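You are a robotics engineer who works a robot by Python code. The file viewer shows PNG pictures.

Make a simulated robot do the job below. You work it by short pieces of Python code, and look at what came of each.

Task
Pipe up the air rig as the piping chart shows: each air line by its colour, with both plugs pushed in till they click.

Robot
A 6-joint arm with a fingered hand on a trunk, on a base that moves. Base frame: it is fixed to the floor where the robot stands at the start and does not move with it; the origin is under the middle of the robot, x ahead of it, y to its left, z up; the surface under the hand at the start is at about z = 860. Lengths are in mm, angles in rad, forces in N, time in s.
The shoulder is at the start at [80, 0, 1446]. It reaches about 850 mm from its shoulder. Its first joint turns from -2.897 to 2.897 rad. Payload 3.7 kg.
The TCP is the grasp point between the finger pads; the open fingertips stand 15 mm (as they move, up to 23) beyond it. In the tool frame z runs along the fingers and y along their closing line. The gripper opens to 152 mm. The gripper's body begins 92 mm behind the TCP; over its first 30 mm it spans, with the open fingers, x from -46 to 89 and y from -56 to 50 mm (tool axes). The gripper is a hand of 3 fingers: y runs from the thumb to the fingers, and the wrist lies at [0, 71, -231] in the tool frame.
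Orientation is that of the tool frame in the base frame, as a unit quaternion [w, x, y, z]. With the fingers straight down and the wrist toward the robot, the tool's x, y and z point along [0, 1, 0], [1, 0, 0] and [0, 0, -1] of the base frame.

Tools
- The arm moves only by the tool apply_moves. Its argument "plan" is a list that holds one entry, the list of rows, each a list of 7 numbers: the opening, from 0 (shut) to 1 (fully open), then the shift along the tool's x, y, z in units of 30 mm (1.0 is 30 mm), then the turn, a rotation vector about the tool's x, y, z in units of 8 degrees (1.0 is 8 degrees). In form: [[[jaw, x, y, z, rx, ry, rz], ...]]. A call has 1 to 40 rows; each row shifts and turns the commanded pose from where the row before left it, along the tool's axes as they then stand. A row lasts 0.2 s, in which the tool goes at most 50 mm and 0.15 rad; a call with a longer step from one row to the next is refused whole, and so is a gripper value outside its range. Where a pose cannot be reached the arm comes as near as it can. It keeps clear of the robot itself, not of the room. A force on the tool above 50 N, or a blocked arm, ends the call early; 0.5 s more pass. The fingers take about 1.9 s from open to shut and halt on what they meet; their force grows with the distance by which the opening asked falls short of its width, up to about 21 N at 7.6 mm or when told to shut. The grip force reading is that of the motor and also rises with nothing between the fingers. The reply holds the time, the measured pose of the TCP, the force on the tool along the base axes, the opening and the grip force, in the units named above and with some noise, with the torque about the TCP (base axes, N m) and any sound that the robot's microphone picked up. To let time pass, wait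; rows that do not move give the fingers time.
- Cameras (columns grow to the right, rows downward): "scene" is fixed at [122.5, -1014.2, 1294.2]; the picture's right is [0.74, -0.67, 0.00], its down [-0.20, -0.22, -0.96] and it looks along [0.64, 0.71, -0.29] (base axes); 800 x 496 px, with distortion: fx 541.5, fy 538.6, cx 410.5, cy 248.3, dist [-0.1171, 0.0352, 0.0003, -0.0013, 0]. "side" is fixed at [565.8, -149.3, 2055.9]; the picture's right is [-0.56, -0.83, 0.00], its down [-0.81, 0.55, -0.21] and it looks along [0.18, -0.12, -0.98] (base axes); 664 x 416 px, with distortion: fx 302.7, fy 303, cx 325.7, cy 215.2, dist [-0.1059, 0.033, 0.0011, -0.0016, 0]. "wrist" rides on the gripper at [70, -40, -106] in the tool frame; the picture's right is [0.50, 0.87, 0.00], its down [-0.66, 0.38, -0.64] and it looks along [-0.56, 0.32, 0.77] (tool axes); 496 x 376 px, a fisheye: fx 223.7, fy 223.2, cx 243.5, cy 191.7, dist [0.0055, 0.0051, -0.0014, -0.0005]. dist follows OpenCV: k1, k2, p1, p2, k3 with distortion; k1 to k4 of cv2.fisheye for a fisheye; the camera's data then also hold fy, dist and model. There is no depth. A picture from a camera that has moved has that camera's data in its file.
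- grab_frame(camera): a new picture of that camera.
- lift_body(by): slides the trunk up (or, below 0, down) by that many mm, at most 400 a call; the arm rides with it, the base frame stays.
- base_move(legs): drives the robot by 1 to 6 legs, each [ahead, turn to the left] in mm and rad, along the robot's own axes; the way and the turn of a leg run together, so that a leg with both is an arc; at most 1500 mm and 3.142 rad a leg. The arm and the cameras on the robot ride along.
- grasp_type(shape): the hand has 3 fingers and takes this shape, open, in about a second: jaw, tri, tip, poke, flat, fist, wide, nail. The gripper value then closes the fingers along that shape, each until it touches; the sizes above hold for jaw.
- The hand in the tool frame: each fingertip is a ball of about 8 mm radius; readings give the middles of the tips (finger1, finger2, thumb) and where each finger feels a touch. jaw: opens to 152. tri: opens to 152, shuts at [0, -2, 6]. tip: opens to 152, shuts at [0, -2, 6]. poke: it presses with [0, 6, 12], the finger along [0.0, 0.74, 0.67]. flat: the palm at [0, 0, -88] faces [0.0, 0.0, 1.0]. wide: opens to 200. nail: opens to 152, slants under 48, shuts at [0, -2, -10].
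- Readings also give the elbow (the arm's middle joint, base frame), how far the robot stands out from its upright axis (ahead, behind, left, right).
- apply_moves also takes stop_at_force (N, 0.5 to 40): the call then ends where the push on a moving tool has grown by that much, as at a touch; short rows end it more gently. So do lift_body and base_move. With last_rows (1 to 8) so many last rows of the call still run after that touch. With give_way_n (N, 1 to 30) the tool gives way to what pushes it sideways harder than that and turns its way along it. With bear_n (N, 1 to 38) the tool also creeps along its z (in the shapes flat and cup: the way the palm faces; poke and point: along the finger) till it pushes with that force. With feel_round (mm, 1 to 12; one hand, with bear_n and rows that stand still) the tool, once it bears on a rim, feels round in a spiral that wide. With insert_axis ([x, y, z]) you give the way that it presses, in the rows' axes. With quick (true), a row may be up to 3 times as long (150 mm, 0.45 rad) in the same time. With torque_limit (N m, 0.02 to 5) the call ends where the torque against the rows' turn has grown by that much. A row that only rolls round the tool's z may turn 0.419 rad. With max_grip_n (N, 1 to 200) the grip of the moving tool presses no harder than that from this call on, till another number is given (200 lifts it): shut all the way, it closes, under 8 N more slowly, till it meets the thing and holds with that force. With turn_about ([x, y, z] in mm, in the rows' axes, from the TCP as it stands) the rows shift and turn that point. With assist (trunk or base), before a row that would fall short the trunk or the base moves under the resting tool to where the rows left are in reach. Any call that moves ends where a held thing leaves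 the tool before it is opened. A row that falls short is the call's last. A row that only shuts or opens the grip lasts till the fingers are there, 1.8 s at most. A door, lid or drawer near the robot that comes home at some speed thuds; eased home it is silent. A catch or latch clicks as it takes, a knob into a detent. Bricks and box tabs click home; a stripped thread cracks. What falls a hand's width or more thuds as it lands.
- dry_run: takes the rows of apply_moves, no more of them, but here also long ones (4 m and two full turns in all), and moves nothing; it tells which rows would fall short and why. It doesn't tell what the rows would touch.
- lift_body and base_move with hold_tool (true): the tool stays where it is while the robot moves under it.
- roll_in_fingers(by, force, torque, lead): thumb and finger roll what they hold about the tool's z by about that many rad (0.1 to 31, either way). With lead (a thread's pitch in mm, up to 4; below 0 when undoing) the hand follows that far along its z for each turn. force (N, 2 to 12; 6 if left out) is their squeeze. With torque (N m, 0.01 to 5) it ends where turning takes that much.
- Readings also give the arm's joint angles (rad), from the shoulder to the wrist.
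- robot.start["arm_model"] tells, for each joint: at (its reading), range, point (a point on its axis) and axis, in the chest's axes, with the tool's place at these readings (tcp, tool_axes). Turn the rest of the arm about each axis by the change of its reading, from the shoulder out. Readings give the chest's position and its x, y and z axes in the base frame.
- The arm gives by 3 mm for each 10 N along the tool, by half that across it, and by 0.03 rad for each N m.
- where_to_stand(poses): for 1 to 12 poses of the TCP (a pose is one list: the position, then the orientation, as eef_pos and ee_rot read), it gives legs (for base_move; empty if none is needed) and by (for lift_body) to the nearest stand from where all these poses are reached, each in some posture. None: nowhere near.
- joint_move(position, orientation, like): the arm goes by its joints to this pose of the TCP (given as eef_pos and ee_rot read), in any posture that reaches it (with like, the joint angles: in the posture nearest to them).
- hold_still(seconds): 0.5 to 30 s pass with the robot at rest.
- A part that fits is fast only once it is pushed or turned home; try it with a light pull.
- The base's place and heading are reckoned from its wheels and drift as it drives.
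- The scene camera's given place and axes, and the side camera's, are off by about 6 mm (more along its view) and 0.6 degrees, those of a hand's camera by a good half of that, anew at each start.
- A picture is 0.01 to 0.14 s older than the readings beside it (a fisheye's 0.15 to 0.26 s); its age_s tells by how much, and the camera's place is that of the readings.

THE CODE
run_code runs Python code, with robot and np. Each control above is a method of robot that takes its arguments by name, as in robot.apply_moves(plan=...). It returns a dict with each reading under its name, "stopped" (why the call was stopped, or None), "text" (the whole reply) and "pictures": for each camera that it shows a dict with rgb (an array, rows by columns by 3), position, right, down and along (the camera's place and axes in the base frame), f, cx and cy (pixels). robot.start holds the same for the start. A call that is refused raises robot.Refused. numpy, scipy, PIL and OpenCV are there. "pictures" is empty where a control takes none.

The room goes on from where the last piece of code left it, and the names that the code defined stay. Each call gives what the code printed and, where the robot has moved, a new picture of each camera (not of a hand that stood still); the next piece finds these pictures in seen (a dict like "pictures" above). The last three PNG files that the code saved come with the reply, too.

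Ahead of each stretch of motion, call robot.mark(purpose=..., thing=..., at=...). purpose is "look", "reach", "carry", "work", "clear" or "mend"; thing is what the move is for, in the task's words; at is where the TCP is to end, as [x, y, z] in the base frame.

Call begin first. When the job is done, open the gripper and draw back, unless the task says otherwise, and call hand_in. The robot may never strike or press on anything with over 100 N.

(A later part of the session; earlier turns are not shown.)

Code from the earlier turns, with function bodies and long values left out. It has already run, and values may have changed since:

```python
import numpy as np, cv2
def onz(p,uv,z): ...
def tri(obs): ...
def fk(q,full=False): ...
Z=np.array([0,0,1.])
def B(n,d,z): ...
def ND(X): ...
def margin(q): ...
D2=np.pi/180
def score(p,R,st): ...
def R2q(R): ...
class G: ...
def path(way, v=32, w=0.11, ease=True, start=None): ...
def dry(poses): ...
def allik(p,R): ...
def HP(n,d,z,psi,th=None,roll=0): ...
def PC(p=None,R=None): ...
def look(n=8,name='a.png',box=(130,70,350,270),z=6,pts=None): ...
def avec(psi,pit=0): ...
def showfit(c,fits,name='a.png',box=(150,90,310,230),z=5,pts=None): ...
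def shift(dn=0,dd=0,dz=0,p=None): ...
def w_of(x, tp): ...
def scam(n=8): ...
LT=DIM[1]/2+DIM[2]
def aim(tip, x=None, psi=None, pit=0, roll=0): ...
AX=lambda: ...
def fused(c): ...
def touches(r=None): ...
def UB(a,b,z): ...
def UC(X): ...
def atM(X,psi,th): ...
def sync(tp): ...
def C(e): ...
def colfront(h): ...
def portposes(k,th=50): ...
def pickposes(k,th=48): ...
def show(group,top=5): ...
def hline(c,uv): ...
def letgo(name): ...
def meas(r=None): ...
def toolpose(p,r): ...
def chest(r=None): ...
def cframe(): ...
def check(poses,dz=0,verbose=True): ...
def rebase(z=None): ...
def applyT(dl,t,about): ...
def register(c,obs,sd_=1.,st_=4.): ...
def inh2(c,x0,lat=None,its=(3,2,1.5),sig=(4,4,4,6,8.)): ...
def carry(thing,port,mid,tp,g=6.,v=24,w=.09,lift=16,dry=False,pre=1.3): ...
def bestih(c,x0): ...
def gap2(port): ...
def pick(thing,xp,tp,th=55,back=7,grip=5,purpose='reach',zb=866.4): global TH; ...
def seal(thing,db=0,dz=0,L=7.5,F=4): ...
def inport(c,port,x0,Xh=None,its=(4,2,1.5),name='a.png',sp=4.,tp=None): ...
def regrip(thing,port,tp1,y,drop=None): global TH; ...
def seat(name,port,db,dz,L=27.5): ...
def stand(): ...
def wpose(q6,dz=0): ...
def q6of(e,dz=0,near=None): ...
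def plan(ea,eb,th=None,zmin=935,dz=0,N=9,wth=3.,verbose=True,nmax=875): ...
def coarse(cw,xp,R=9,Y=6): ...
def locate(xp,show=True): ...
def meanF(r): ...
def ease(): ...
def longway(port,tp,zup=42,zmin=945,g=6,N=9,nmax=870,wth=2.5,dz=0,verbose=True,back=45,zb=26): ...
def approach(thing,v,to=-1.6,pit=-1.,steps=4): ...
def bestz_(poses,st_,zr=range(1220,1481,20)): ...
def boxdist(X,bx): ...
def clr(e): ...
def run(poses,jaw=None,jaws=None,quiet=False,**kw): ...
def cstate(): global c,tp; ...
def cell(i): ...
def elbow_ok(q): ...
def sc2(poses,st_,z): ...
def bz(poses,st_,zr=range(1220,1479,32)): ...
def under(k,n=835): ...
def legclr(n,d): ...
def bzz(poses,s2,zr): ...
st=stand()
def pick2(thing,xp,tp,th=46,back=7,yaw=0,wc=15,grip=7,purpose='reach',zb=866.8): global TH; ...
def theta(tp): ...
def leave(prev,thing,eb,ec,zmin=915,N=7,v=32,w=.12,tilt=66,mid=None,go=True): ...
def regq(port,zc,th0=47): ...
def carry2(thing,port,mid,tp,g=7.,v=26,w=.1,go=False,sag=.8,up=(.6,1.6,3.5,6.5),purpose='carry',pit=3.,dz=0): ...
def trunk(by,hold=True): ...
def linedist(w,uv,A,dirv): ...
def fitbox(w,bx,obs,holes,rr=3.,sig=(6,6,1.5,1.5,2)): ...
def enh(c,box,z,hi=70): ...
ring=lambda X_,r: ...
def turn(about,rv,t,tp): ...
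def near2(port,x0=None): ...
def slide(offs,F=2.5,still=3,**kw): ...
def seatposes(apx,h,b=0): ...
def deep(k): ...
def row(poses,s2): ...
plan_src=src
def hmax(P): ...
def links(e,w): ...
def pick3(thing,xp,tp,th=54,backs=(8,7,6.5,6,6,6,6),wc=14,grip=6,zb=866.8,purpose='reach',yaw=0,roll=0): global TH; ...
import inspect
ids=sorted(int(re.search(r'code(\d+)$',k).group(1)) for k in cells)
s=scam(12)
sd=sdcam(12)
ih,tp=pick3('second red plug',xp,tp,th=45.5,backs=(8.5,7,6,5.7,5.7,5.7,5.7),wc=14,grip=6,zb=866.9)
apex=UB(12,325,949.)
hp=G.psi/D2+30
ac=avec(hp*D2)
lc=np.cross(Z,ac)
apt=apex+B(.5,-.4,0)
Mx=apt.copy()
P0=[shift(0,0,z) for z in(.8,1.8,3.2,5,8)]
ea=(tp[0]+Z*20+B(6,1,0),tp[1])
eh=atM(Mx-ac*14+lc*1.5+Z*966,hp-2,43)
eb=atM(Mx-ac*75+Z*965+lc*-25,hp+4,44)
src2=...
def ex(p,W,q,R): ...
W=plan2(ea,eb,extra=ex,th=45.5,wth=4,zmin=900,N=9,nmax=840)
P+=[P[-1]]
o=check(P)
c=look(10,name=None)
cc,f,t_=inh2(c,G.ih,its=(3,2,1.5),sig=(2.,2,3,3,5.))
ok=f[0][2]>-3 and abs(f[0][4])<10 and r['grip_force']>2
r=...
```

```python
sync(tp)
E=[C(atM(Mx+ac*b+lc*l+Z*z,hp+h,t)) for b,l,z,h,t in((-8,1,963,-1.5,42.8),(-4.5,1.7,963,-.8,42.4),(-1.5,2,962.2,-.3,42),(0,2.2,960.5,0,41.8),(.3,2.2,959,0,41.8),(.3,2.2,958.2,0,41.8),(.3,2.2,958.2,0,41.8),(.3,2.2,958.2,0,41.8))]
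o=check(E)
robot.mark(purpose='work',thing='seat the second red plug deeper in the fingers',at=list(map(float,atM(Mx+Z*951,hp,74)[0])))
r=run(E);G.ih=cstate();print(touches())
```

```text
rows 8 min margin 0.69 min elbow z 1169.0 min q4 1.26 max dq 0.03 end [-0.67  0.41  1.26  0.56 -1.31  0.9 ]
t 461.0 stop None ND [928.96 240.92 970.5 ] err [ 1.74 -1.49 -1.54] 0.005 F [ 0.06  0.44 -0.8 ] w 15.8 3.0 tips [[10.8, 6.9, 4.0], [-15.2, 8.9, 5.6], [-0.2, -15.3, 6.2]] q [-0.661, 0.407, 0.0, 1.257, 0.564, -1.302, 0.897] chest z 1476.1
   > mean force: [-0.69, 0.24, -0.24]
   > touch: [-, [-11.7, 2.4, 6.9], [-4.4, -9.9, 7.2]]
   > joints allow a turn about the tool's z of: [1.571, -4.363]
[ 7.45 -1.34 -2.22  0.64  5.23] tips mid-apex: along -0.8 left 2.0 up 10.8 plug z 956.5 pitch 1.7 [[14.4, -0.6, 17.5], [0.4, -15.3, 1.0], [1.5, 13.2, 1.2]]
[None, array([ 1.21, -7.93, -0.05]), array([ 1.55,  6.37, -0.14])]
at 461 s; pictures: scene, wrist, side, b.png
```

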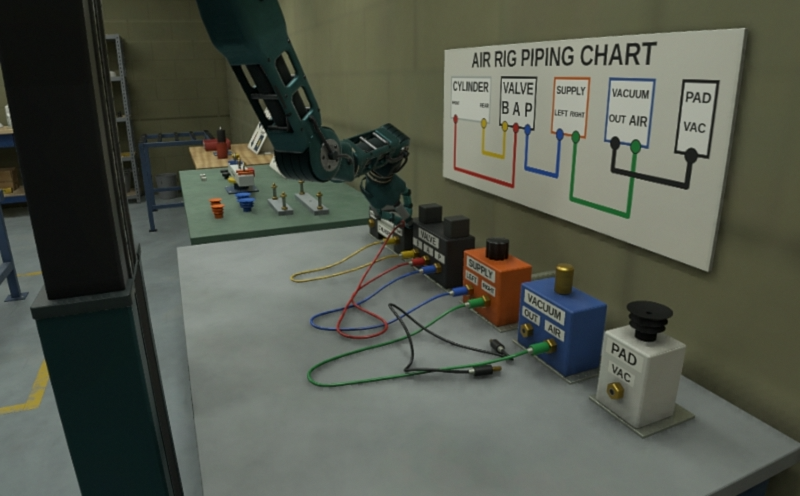

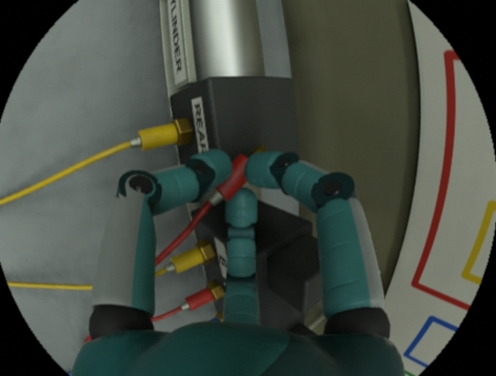

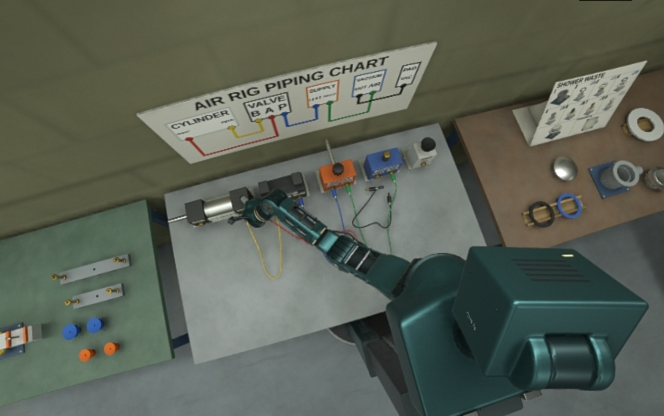

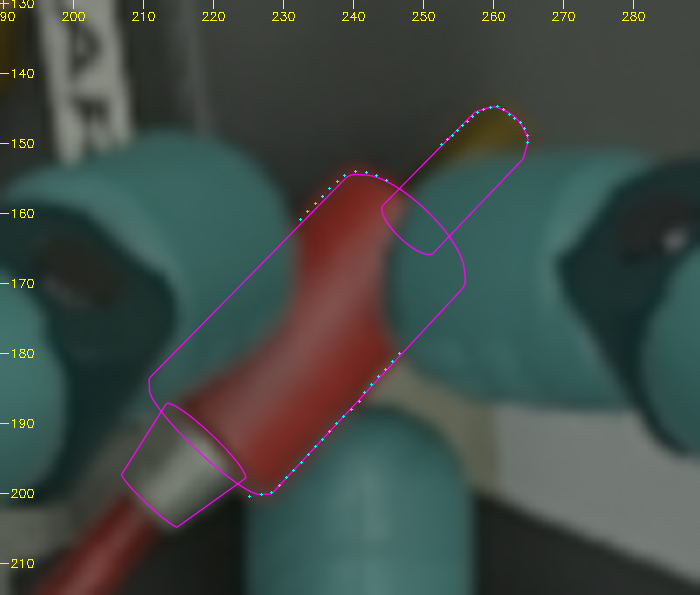

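```python
sync(tp)
T_=np.linspace(0,1,11)[1:]
E=[C(atM(Mx+ac*a+lc*2+Z*z,hp,41.8)) for a,z in((.2,959.3),(.9,958.4),(1,957.8))]
E+=[C(atM(Mx+ac*(1-3.*t**1.5)+lc*(2+.4*t)+Z*(957.8-8.6*t),hp,41.8+32.2*t)) for t in T_];E=E+[E[-1]]*3
r=run(E,max_grip_n=2.5)
TH=74*D2;G.ih=np.array([6.5,-1,9,0,0.]);G.ih=cstate();print(touches())
```

```text
t 464.3 stop None ND [919.75 237.88 960.9 ] err [-1.19 -1.3  -0.38] 0.005 F [0.29 1.04 2.1 ] w 17.3 2.3 tips [[12.4, 6.8, 5.2], [-15.2, 8.9, 5.6], [-0.2, -15.3, 6.2]] q [-0.698, 0.169, 0.0, 1.203, 0.874, -0.616, 0.257] chest z 1476.1
   > mean force: [0.53, 0.19, 2.83]
   > touch: [[7.0, 4.0, 9.2], [-8.6, 3.6, 3.8], [-2.0, -8.6, 4.9]]
   > joints allow a turn about the tool's z of: [1.396, -3.142]
[ 7.74 -1.64  7.22 -1.91  6.22] tips mid-apex: along -2.9 left 3.8 up 1.5 plug z 956.8 pitch 6.2 [[5.8, 0.3, 23.2], [-0.1, -15.3, 1.1], [0.7, 13.2, 1.8]]
[array([ 7.99,  0.04, 16.24]), array([-0.98, -7.42,  4.55]), array([-0.03,  6.45,  3.88])]
at 464 s; pictures: scene, wrist, side, b.png
```

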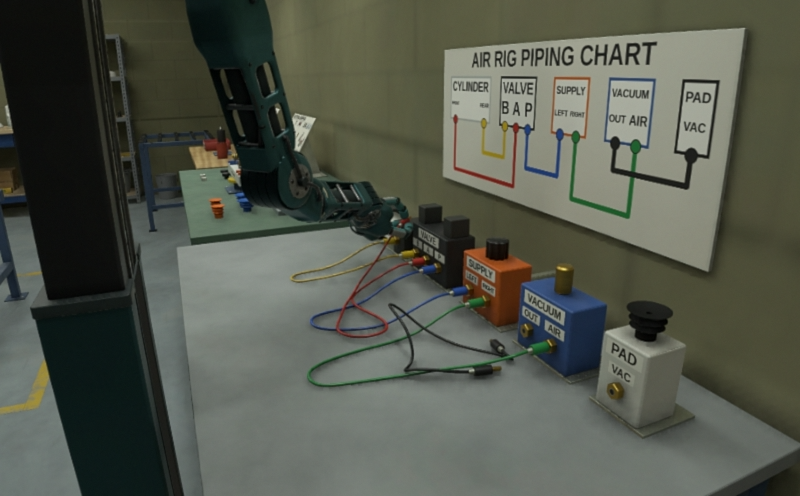

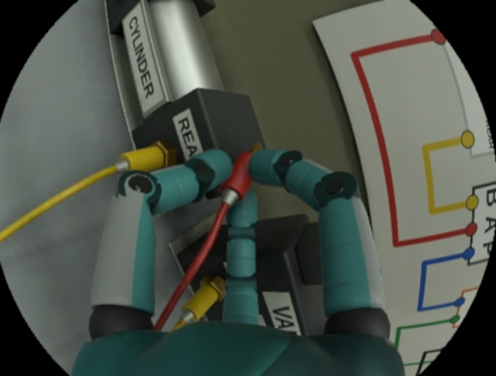

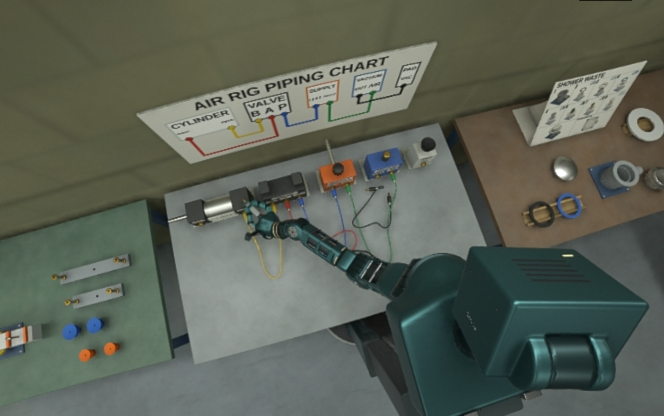

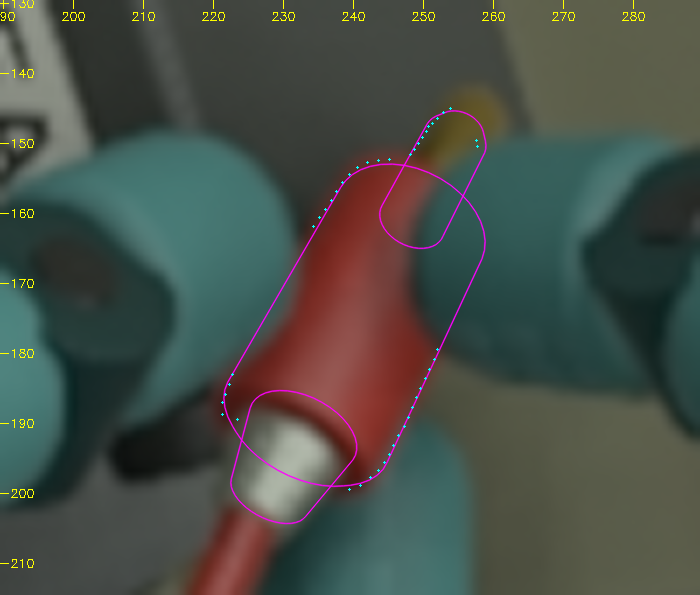

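```python
G.ih=np.array([8.,-1.4,7.8,0,13.]);G.ih=cstate();G.ih=cstate()
```

```text
[ 7.06 -1.2   7.74  2.27 13.9 ] tips mid-apex: along -2.9 left 3.8 up 1.5 plug z 957.4 pitch 13.8 [[5.8, 0.3, 23.2], [-0.1, -15.3, 1.1], [0.7, 13.2, 1.8]]
[ 6.93 -1.16  7.74  2.62 14.24] tips mid-apex: along -2.9 left 3.8 up 1.5 plug z 957.4 pitch 14.2 [[5.8, 0.3, 23.2], [-0.1, -15.3, 1.1], [0.7, 13.2, 1.8]]
at 464 s; pictures: b.png
```

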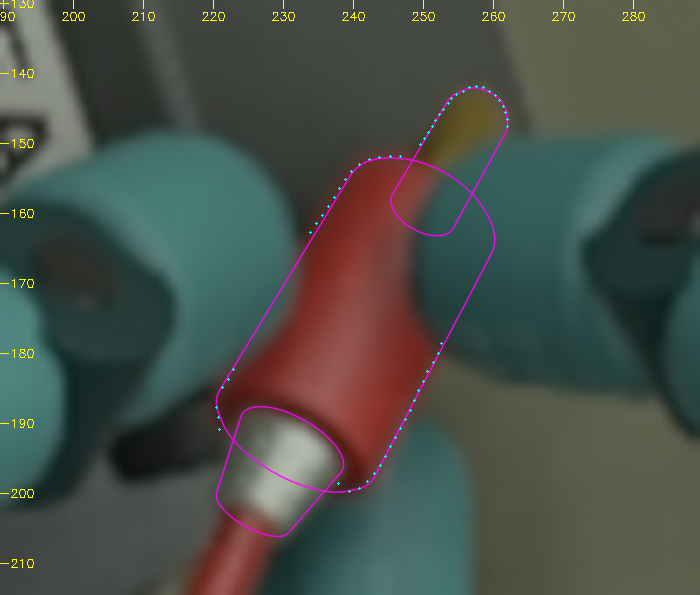

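```python
p0=G.p.copy();E=[(p0+ac*a+lc*l+Z*z,G.R) for a,l,z in((.8,-.3,-.4),(1.4,-.6,-1.2),(1.6,-.7,-1.9),(1.6,-.7,-2.1),(1.6,-.7,-2.1),(1.6,-.7,-2.1),(1.6,-.7,-2.1))]
r=run(E,jaws=[G.jaw]*2+[0]*5,max_grip_n=4);G.ih=np.array([6.5,-1,9,1,7.]);G.ih=cstate();G.ih=cstate();print(touches())
```

```text
t 466.2 stop None ND [923.36 239.39 960.9 ] err [ 0.68 -0.    1.72] 0.002 F [-0.19  0.57  4.8 ] w 16.7 3.8 tips [[13.3, 6.9, 5.0], [-13.8, 8.3, 6.2], [-0.2, -15.3, 6.2]] q [-0.693, 0.176, 0.0, 1.183, 0.899, -0.614, 0.232] chest z 1476.5
   > mean force: [-0.63, 0.61, 4.17]
   > touch: [[7.2, 5.0, 7.7], [-7.7, 3.7, 3.5], [-1.7, -9.6, 6.8]]
   > joints allow a turn about the tool's z of: [1.396, -2.967]
[ 6.56 -1.01  8.47  1.2   7.07] tips mid-apex: along -0.9 left 3.3 up 0.0 plug z 956.6 pitch 7.0 [[5.9, 0.7, 24.0], [0.7, -14.1, 1.8], [0.7, 13.2, 1.8]]
[ 6.57 -1.03  8.41  1.1   6.96] tips mid-apex: along -0.9 left 3.3 up 0.0 plug z 956.5 pitch 6.9 [[5.9, 0.7, 24.0], [0.7, -14.1, 1.8], [0.7, 13.2, 1.8]]
[array([ 6.73, -0.73, 17.3 ]), array([-1.04, -7.05,  5.43]), array([1.73, 7.46, 3.12])]
at 466 s; pictures: scene, wrist, side, b.png
```

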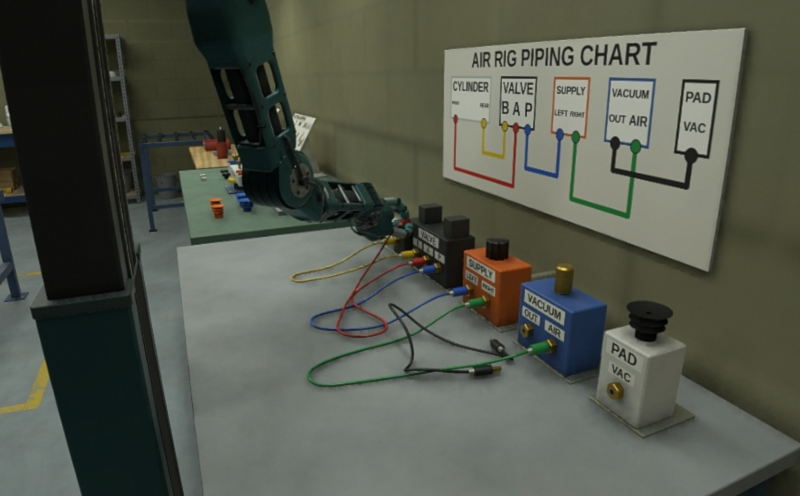

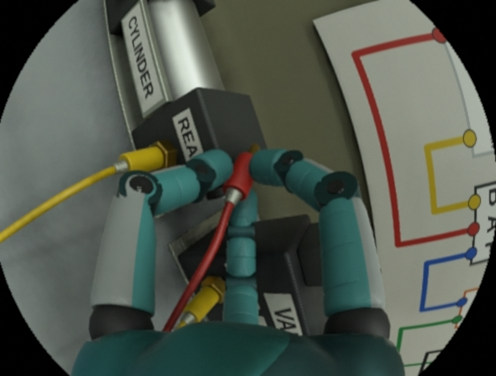

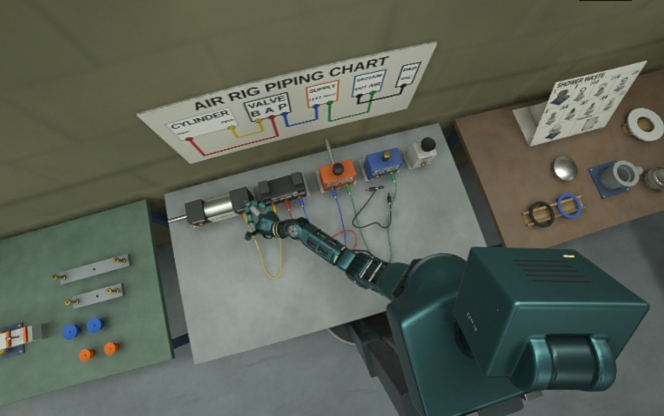

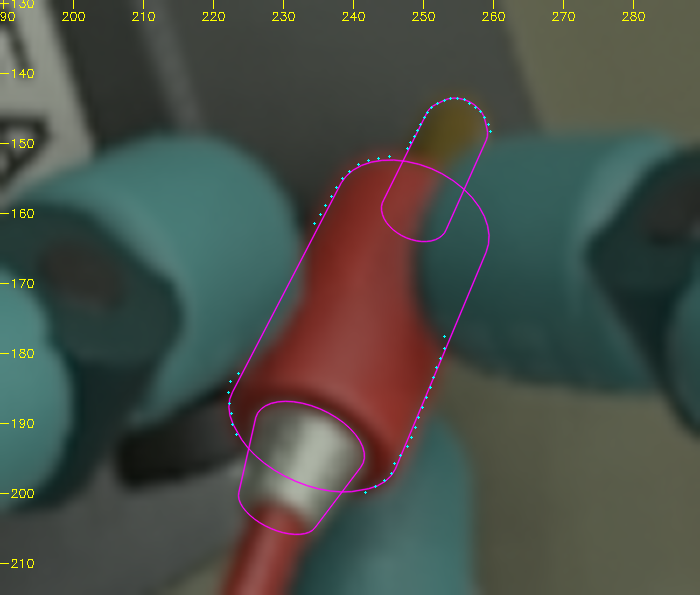

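```python
p0=G.p.copy();E=[(p0+ac*a+Z*z,G.R) for a,z in((0,.1),(0,.3),(0,.8),(0,1.5),(0,3.5),(-.5,6.5),(-1,9),(-1,9))]
r=run(E,jaw=0,max_grip_n=8);G.ih=np.array([6,-1,8.4,0,4.]);G.ih=cstate();print(touches())
```

```text
t 468.3 stop None ND [922.53 239.01 966.6 ] err [ 0.72  0.13 -1.58] 0.005 F [-0.03 -0.22  0.2 ] w 15.9 5.4 tips [[7.8, 4.4, 3.6], [-13.8, 8.3, 6.2], [-0.6, -14.9, 4.3]] q [-0.691, 0.166, 0.0, 1.232, 0.855, -0.642, 0.286] chest z 1475.9
   > touch: [[3.4, 3.4, 5.6], [-10.8, 4.7, 5.2], [-1.5, -9.4, 5.0]]
   > joints allow a turn about the tool's z of: [1.396, -3.491]
[ 5.07 -1.29  5.25  0.84  5.44] tips mid-apex: along -1.0 left 2.9 up 7.3 plug z 960.7 pitch 5.1 [[2.8, 0.1, 18.6], [0.7, -14.1, 1.8], [-1.1, 12.6, 2.2]]
[array([ 3.58, -1.24, 13.95]), array([-0.01, -9.47,  2.86]), array([0.07, 7.39, 3.88])]
at 468 s; pictures: scene, wrist, side, b.png
```

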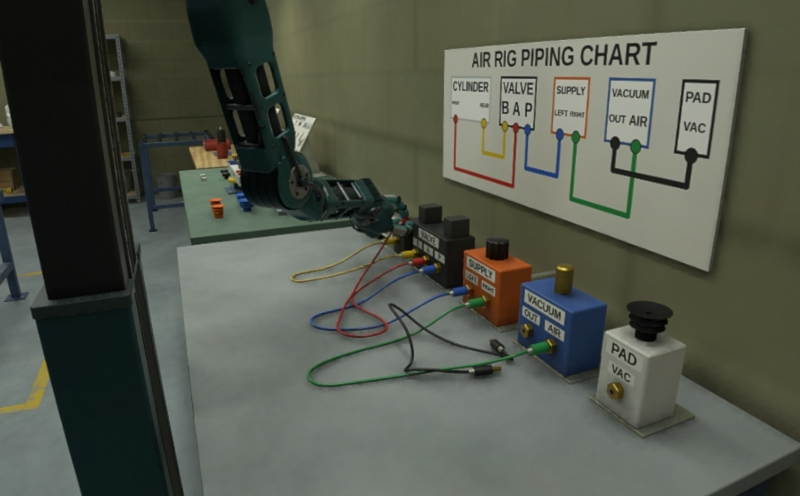

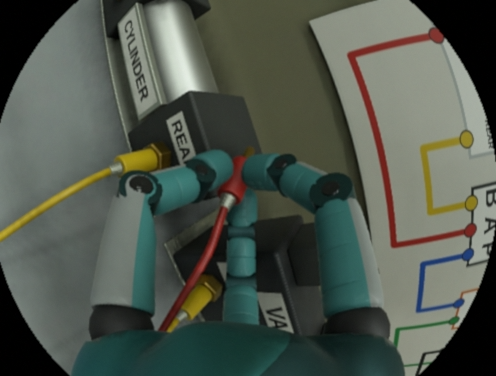

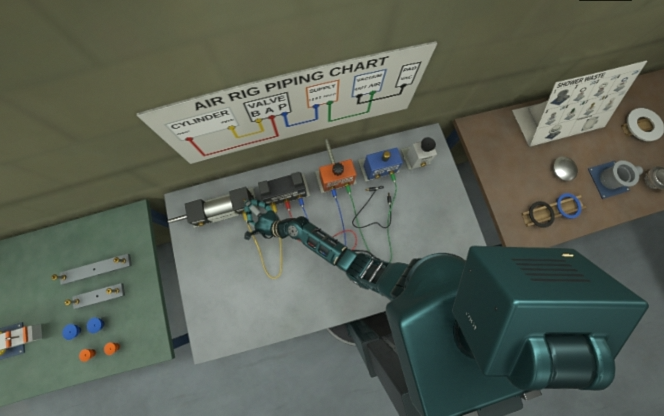

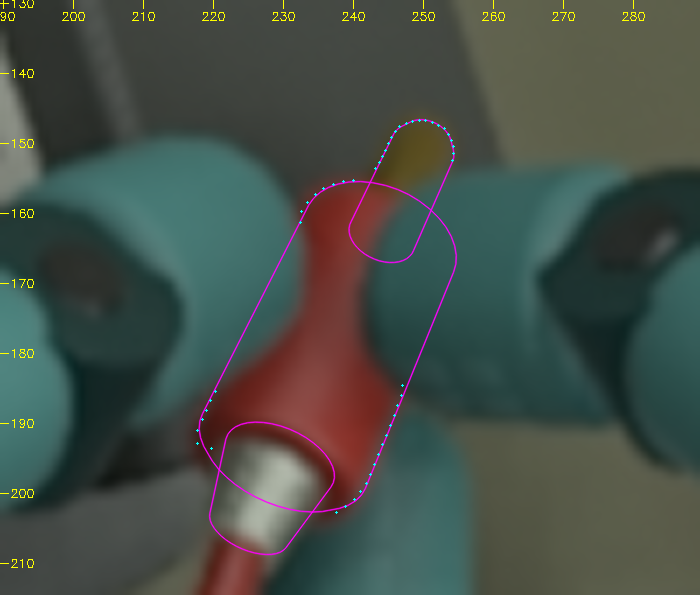

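```python
sync(tp)
robot.mark(purpose='mend',thing='seat the second red plug deeper in the fingers',at=list(map(float,atM(Mx-ac*2+Z*946.5,hp,74)[0])))
E=[C(atM(Mx+ac*a+lc*l+Z*(949+z),hp,74)) for a,l,z in((-.8,2.7,5),(-.6,2.5,3.4),(-.7,2.4,2),(-1,2.4,.6),(-1.4,2.4,-.8),(-1.8,2.4,-2),(-2,2.4,-3),(-2,2.4,-3),(-2,2.4,-3),(-2,2.4,-3))]
r=run(E,max_grip_n=2.5);G.ih=np.array([6,-1,10.4,0,4.]);G.ih=cstate();G.ih=cstate();print(touches())
```

```text
t 470.8 stop None ND [922.93 236.19 958.3 ] err [ 1.74 -1.71  0.47] 0.005 F [-1.49 -1.23  3.2 ] w 15.9 2.3 tips [[12.8, 8.3, 5.9], [-13.8, 8.3, 6.2], [-0.2, -15.5, 5.8]] q [-0.688, 0.173, 0.0, 1.178, 0.916, -0.609, 0.208] chest z 1477.2
   > mean force: [-1.21, -0.2, 3.68]
   > touch: [[7.8, 4.8, 6.5], [-7.2, 4.2, 3.9], [-2.0, -9.1, 8.5]]
   > joints allow a turn about the tool's z of: [1.396, -2.967]
[ 6.35 -0.88  9.6   2.51 -0.4 ] tips mid-apex: along -2.0 left 1.3 up -1.4 plug z 956.4 pitch -0.2 [[6.8, -0.8, 24.0], [0.7, -14.1, 1.8], [0.3, 13.3, 1.8]]
[ 6.32 -0.95  9.31  2.35 -2.09] tips mid-apex: along -2.0 left 1.3 up -1.4 plug z 956.1 pitch -1.8 [[6.8, -0.8, 24.0], [0.7, -14.1, 1.8], [0.3, 13.3, 1.8]]
[array([ 5.69, -0.26, 18.03]), array([-0.47, -7.24,  5.98]), array([3.36, 6.88, 2.64])]
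at 471 s; pictures: scene, wrist, side, b.png
```

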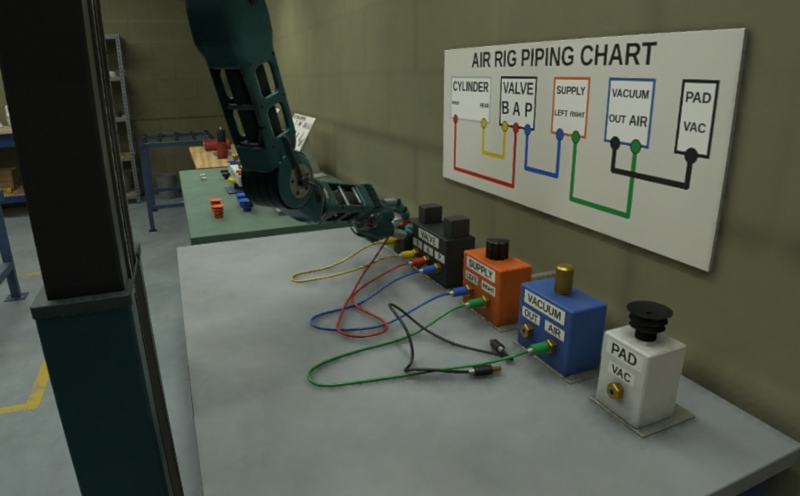

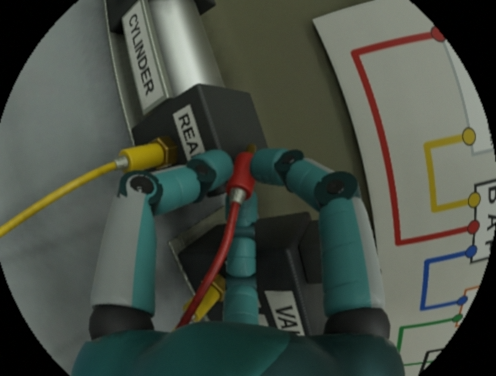

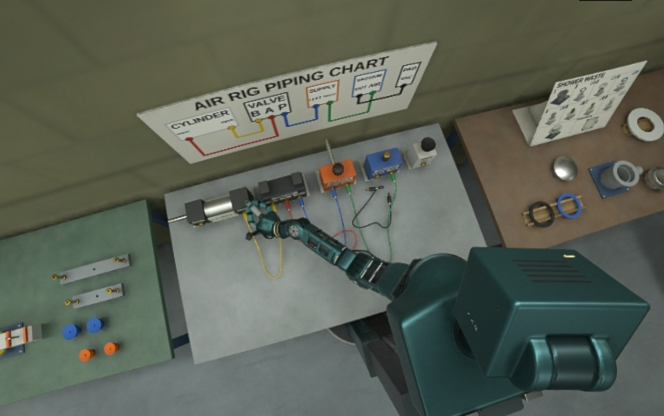

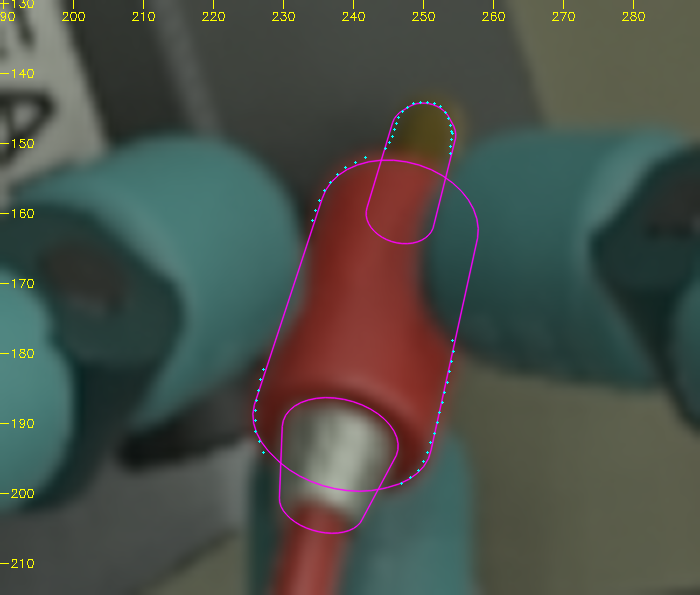

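```python
p0=G.p.copy();E=[(p0+ac*a+lc*l+Z*z,G.R) for a,l,z in((-.5,.5,0),(-1,.9,0),(-1,.9,0),(-1,.9,0),(-1,.9,0))]
r=run(E,jaw=0,max_grip_n=10);G.ih=np.array([6.5,-1,9.8,1,0.]);G.ih=cstate();print(touches())
```

```text
t 472.3 stop None ND [921.36 236.83 958.5 ] err [ 1.48 -1.35  0.67] 0.006 F [ 0.13 -0.06  2.7 ] w 15.6 10.0 tips [[11.5, 7.2, 4.7], [-12.7, 7.0, 4.4], [0.6, -12.9, 5.1]] q [-0.691, 0.169, 0.0, 1.185, 0.913, -0.606, 0.211] chest z 1477.2
   > mean force: [0.69, -0.08, 3.82]
   > touch: [[7.2, 5.6, 5.8], [-7.9, 3.9, 3.8], [-1.0, -6.9, 5.5]]
   > joints allow a turn about the tool's z of: [1.396, -2.967]
[ 5.98 -1.06  9.09  1.61 -1.3 ] tips mid-apex: along -3.0 left 2.2 up -0.7 plug z 956.6 pitch -0.9 [[5.2, -0.5, 22.8], [-0.9, -12.4, 2.6], [0.2, 11.5, 3.9]]
[array([ 4.99, -1.25, 18.11]), array([-0.78, -7.33,  5.28]), array([1.02, 5.48, 5.36])]
at 472 s; pictures: scene, wrist, side, b.png
```

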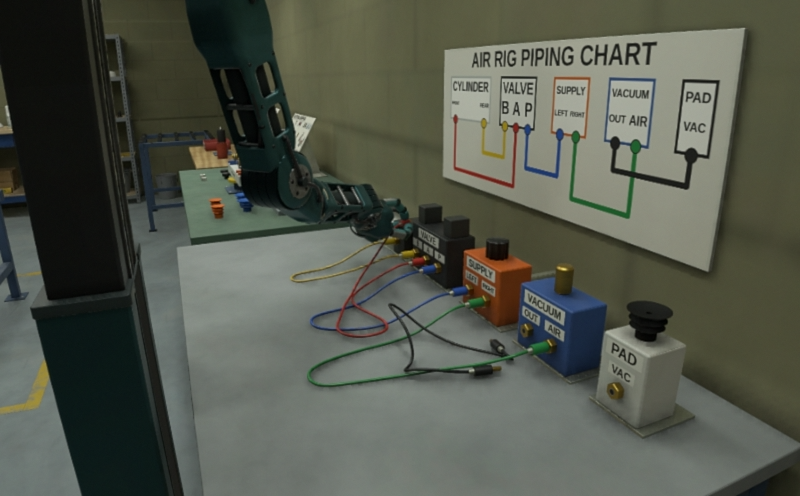

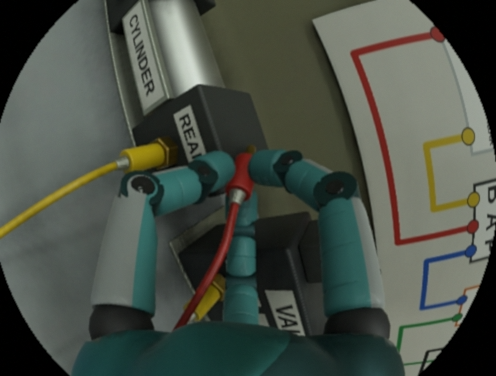

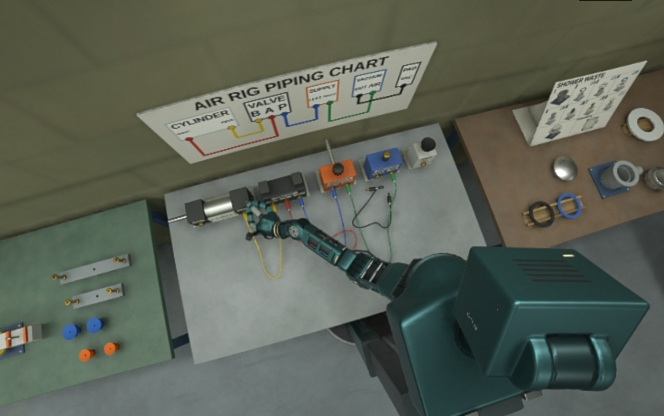

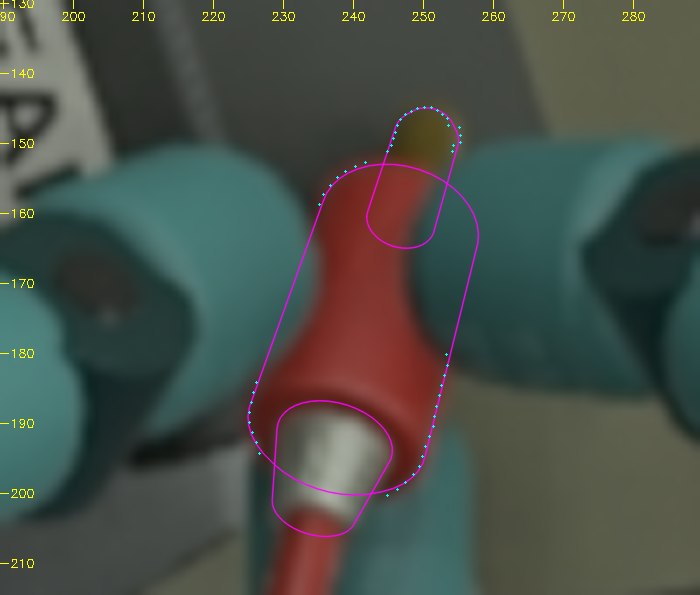

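```python
print(G.r['text'])
s=scam(8);print('bench front edge',[ND(onz(s,uv,859.4)).round() for uv in((178,249),(186,340),(193,420),(198,480))])
for h in(0,8,12,14,16,18):
    s2=[st[0],st[1],h*D2];print(h,'col n',round(st[0]+colfront(h*D2)),[(z,round(max(-1,sc2(deep('FRONT'),s2,z)),2)) for z in(1180,1200,1220,1240,1260)])
for e in deep('FRONT'):
    m,q=score(*e,(st[0],st[1],15*D2,1210));print(round(m,2),q,1210-343*np.cos(q[1]+.102))
E=deep('FRONT');print(robot.where_to_stand(poses=[list(map(float,np.r_[e[0],R2q(e[1])])) for e in E])['text'])
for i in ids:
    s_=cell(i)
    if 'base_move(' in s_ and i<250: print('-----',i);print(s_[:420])
```

```text
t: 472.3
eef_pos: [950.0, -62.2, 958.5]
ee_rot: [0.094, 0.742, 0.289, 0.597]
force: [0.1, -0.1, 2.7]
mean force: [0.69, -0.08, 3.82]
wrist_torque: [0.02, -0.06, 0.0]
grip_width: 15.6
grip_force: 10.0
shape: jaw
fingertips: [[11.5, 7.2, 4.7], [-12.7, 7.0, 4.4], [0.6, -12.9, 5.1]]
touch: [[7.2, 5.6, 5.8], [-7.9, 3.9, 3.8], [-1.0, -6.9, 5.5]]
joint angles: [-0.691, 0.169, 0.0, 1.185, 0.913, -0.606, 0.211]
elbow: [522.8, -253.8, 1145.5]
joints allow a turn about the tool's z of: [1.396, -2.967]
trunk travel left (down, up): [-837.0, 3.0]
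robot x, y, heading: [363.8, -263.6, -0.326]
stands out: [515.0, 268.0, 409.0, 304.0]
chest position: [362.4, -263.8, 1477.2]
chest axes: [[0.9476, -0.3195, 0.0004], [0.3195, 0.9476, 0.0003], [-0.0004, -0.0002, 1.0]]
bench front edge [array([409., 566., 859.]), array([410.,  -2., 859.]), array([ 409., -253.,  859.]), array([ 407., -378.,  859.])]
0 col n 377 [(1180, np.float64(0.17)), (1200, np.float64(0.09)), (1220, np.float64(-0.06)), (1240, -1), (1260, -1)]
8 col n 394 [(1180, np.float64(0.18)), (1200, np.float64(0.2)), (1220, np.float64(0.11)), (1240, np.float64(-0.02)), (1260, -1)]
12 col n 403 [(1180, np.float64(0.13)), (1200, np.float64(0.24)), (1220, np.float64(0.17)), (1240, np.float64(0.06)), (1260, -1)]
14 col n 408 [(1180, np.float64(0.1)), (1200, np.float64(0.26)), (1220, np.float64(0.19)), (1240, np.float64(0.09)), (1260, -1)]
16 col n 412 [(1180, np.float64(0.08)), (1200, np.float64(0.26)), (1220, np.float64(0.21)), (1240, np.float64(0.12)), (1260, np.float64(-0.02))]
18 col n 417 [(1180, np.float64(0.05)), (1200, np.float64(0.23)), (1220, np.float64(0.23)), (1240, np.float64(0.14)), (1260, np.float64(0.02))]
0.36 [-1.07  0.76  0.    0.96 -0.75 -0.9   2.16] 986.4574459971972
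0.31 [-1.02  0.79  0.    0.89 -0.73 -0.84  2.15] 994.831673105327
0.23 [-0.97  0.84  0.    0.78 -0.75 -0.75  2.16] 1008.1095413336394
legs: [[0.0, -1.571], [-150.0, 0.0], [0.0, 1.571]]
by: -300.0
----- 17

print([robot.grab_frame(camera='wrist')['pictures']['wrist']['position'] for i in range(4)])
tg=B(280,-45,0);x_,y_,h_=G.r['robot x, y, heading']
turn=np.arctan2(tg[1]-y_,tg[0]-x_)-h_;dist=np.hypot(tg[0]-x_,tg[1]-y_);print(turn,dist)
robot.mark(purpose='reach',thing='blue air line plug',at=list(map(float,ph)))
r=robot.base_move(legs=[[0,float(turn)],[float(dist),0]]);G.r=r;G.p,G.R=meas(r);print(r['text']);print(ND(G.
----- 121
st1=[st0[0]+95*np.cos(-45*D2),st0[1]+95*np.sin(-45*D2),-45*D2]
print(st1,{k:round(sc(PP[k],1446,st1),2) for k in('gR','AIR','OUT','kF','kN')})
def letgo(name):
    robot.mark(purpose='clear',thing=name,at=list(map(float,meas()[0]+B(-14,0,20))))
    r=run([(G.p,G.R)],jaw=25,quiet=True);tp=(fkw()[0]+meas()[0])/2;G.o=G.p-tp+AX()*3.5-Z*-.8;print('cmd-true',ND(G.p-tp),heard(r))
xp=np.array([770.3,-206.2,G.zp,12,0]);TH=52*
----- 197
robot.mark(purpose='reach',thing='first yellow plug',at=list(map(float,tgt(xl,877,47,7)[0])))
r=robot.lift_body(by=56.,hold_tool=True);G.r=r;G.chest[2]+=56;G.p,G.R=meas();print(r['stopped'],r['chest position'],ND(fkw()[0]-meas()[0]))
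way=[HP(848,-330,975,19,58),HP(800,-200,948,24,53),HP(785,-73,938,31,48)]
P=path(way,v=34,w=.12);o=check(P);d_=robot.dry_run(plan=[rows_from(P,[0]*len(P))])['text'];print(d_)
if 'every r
at 472 s; pictures: scene, wrist, side
```

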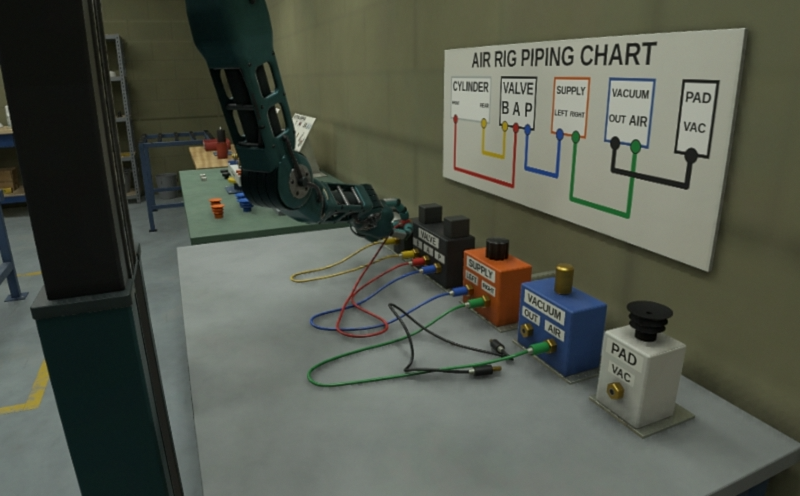

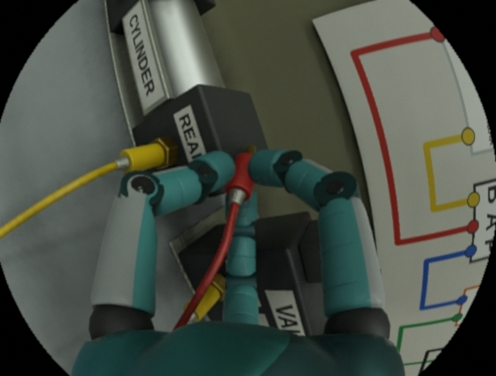

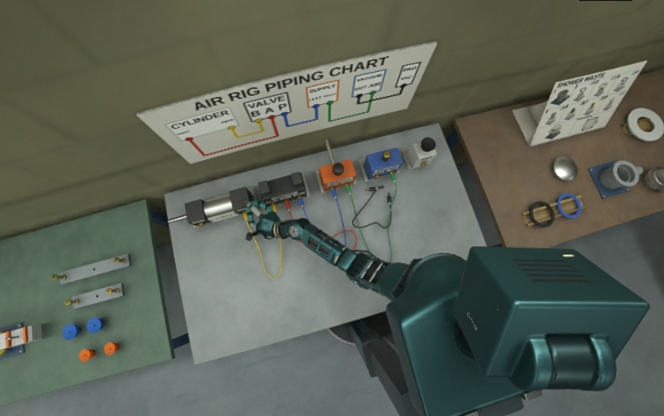

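```python
n_,d_,z_=ND(G.X['FRONT'])
for h,zc in((-.4,1190),(-.4,1180),(-.4,1170),(-.4,1160),(6,1190),(10,1200)):
    out=[]
    for b,th in((-46,76),(-36,76),(-19,76),(-8,76),(-8,80)):
        m,q=score(*HP(n_+b,d_+1,z_-8,0,th),(st[0],st[1],h*D2,zc));out.append(None if q is None else (round(q[3],2),round(q[5],2),round(zc-343*np.cos(q[1]+.102))))
    print(h,zc,[tuple(map(float,o_)) if o_ else None for o_ in out])
# full stretch
for q4 in(0.1,.2,.3,.4,.5,.6,.7,.8,.9):
    q=np.array([0,0,0,q4,0,0,0.]);p_,R_=fk(q);print(q4,np.linalg.norm(p_+R_@np.array([0,71,-231.])-np.array([80,0,0])).round(1),end='; ')
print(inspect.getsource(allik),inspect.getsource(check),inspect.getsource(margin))
```

```text
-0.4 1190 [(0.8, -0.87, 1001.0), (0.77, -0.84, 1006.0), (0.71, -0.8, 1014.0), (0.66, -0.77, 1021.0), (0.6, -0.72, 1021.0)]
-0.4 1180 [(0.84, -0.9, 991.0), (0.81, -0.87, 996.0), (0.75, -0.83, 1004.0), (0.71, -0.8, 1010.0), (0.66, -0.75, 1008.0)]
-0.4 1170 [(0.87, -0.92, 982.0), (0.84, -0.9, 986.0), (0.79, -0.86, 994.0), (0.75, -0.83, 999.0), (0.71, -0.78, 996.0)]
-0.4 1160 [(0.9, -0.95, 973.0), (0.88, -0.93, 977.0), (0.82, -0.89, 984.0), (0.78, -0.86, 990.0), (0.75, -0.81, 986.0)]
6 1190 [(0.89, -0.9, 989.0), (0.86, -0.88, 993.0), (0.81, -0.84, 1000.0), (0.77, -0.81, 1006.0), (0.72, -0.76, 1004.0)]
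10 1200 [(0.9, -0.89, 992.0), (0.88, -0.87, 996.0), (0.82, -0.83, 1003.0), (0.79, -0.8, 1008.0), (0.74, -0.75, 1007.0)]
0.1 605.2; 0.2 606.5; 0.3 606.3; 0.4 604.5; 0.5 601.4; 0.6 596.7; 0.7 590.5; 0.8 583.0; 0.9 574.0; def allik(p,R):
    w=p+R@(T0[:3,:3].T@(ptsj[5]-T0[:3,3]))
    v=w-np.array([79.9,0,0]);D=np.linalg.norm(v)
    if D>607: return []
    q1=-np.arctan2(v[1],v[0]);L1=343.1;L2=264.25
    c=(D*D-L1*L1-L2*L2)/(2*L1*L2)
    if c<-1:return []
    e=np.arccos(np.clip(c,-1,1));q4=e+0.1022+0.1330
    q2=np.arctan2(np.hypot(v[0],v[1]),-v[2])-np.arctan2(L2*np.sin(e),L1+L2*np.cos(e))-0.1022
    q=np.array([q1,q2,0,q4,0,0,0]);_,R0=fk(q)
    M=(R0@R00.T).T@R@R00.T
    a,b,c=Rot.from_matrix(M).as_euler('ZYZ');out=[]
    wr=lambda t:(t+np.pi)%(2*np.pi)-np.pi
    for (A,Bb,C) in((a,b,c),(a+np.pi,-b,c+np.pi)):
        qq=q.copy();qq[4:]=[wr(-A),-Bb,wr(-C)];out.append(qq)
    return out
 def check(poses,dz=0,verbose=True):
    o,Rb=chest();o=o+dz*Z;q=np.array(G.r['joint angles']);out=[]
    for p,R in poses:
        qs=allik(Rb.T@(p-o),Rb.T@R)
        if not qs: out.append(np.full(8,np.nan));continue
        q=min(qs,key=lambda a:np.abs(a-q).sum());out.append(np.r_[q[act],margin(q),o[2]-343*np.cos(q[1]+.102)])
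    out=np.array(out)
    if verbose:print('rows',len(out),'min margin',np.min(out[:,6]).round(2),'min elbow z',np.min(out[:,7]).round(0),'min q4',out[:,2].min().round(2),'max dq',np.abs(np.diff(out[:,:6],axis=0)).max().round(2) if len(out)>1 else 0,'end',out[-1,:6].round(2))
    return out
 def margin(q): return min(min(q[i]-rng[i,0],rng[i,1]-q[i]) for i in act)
at 472 s; pictures: none, as the robot has not moved
```

```python
G.r['text']=G.r['text'].replace('mean force','mf')
mid=[atM(Mx-ac*14+Z*965,hp-1,74),HP(890,270,1030,21,75),HP(876,370,1130,10,76)]
P=carry2('second red plug to CYLINDER FRONT','FRONT',mid,tp,g=13,v=30,w=.08,sag=0,up=(1.,2.2,4,7),pit=-3,dz=306)
o=check(P);print(o[:,3].round(2),o[:,4].round(2));print([ND(PC(*e)).round().tolist() for e in P[::2]])
```

```text
rows 20 min margin 0.78 min elbow z 1139.0 min q4 0.81 max dq 0.28 end [-1.33  0.91  0.81 -0.74 -0.91  2.18]
every row is in reach [{}, {}, {}, {}]
[1.16 1.17 1.18 1.19 1.24 1.19 1.08 1.02 0.99 0.99 1.02 1.06 1.13 1.09 1.06 0.96 0.84 0.8  0.78 0.78] [0.16 0.16 0.16 0.16 0.14 0.1  0.08 0.11 0.15 0.2  0.27 0.35 0.44 0.53 0.65 0.78 0.88 0.9  0.91 0.91]
rows 20 min margin 0.78 min elbow z 1139.0 min q4 0.81 max dq 0.28 end [-1.33  0.91  0.81 -0.74 -0.91  2.18]
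[ 0.9   0.89  0.88  0.87  0.83  0.73  0.51  0.27  0.1  -0.04 -0.15 -0.25 -0.34 -0.44 -0.54 -0.64 -0.73 -0.74 -0.74 -0.74] [-0.6  -0.61 -0.61 -0.62 -0.63 -0.64 -0.63 -0.64 -0.69 -0.74 -0.79 -0.84 -0.88 -0.92 -0.95 -0.96 -0.96 -0.93 -0.91 -0.91]
[[923.0, 240.0, 948.0], [923.0, 240.0, 951.0], [919.0, 236.0, 958.0], [899.0, 244.0, 995.0], [886.0, 280.0, 1042.0], [881.0, 321.0, 1085.0], [875.0, 365.0, 1125.0], [860.0, 417.0, 1171.0], [846.0, 455.0, 1203.0], [864.0, 455.0, 1201.0]]
at 472 s; pictures: scene, wrist, side
```

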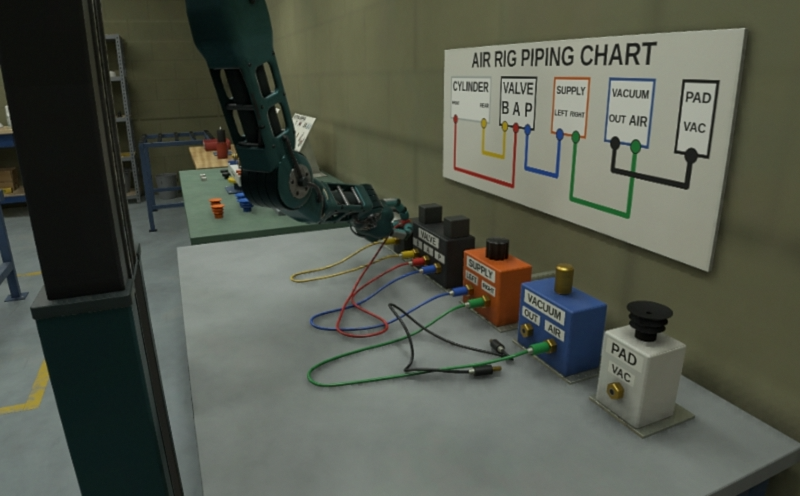

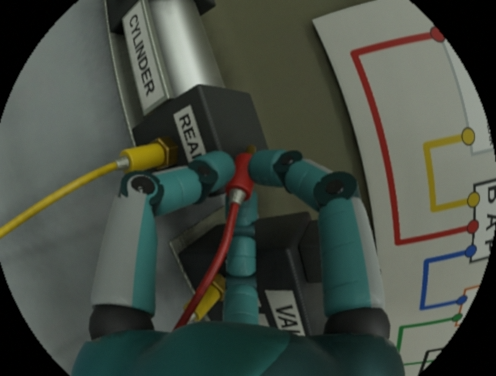

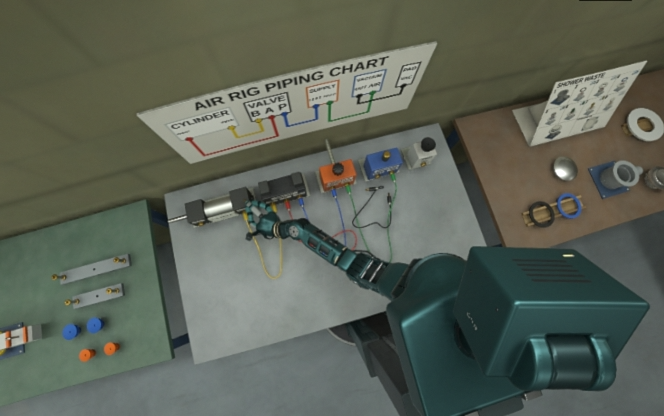

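```python
sync(tp);G.off=G.off+Z*.8
x=G.ih.copy();x[4]=-3;x[1]=-1.07;x[3]=0;e=aim(G.X['FRONT']+Z*306-AX()*14,x)
P0=[shift(0,0,z) for z in(1.,2.2,4,7)]
P=P0+path([C(q) for q in mid+[e]],v=27,w=.07,start=P0[-1]);P+=[P[-1]];o=check(P)
robot.mark(purpose='carry',thing='second red plug to CYLINDER FRONT',at=list(map(float,e[0]-Z*306)))
r=run(P[:4]);c=look(10,name=None);cc,f,t_=inh2(c,G.ih,its=(3,2,1.5),sig=(2.,2,3,3,5.));print(f[0],touches(),t_.round(1).tolist())
if f[0][2]>7.3:
    G.ih=f[0];r=run(P[4:]);c=look(10,name=None);tp=fused(c);cc,f,t_=inh2(c,G.ih,its=(3,2,1.5),sig=(2.,2,3,3,5.));ct,ax=w_of(f[0],tp);print(f[0],'tip-hole',UC(ct+ax*LT)-UC(G.X['FRONT']),touches());G.ih=f[0]
showfit(cc,[f],'b.png',(190,130,290,215),7);
```

```text
rows 21 min margin 0.84 min elbow z 1139.0 min q4 0.88 max dq 0.25 end [-1.33  0.88  0.88 -0.7  -0.92  2.12]
t 473.6 stop None ND [920.43 235.79 963.  ] err [ 0.56 -2.39 -1.83] 0.004 F [ 0.    0.32 -0.6 ] w 16.0 7.3 tips [[10.6, 5.8, 4.7], [-13.7, 8.3, 5.7], [0.1, -14.3, 4.9]] q [-0.689, 0.159, 0.0, 1.222, 0.88, -0.63, 0.253] chest z 1476.8
   > touch: [[5.1, 3.4, 5.5], [-8.7, 4.2, 4.6], [-0.8, -8.2, 5.0]]
   > joints allow a turn about the tool's z of: [1.396, -3.316]
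[ 5.12 -1.18  7.06  1.76 -1.49] [array([ 3.89, -0.39, 15.39]), array([-0.16, -7.99,  4.53]), array([0.41, 6.7 , 5.04])] [[4.8, 0.3, 21.3], [0.3, -14.0, 2.0], [-0.3, 12.4, 2.9]]
at 474 s; pictures: scene, wrist, side, b.png
```

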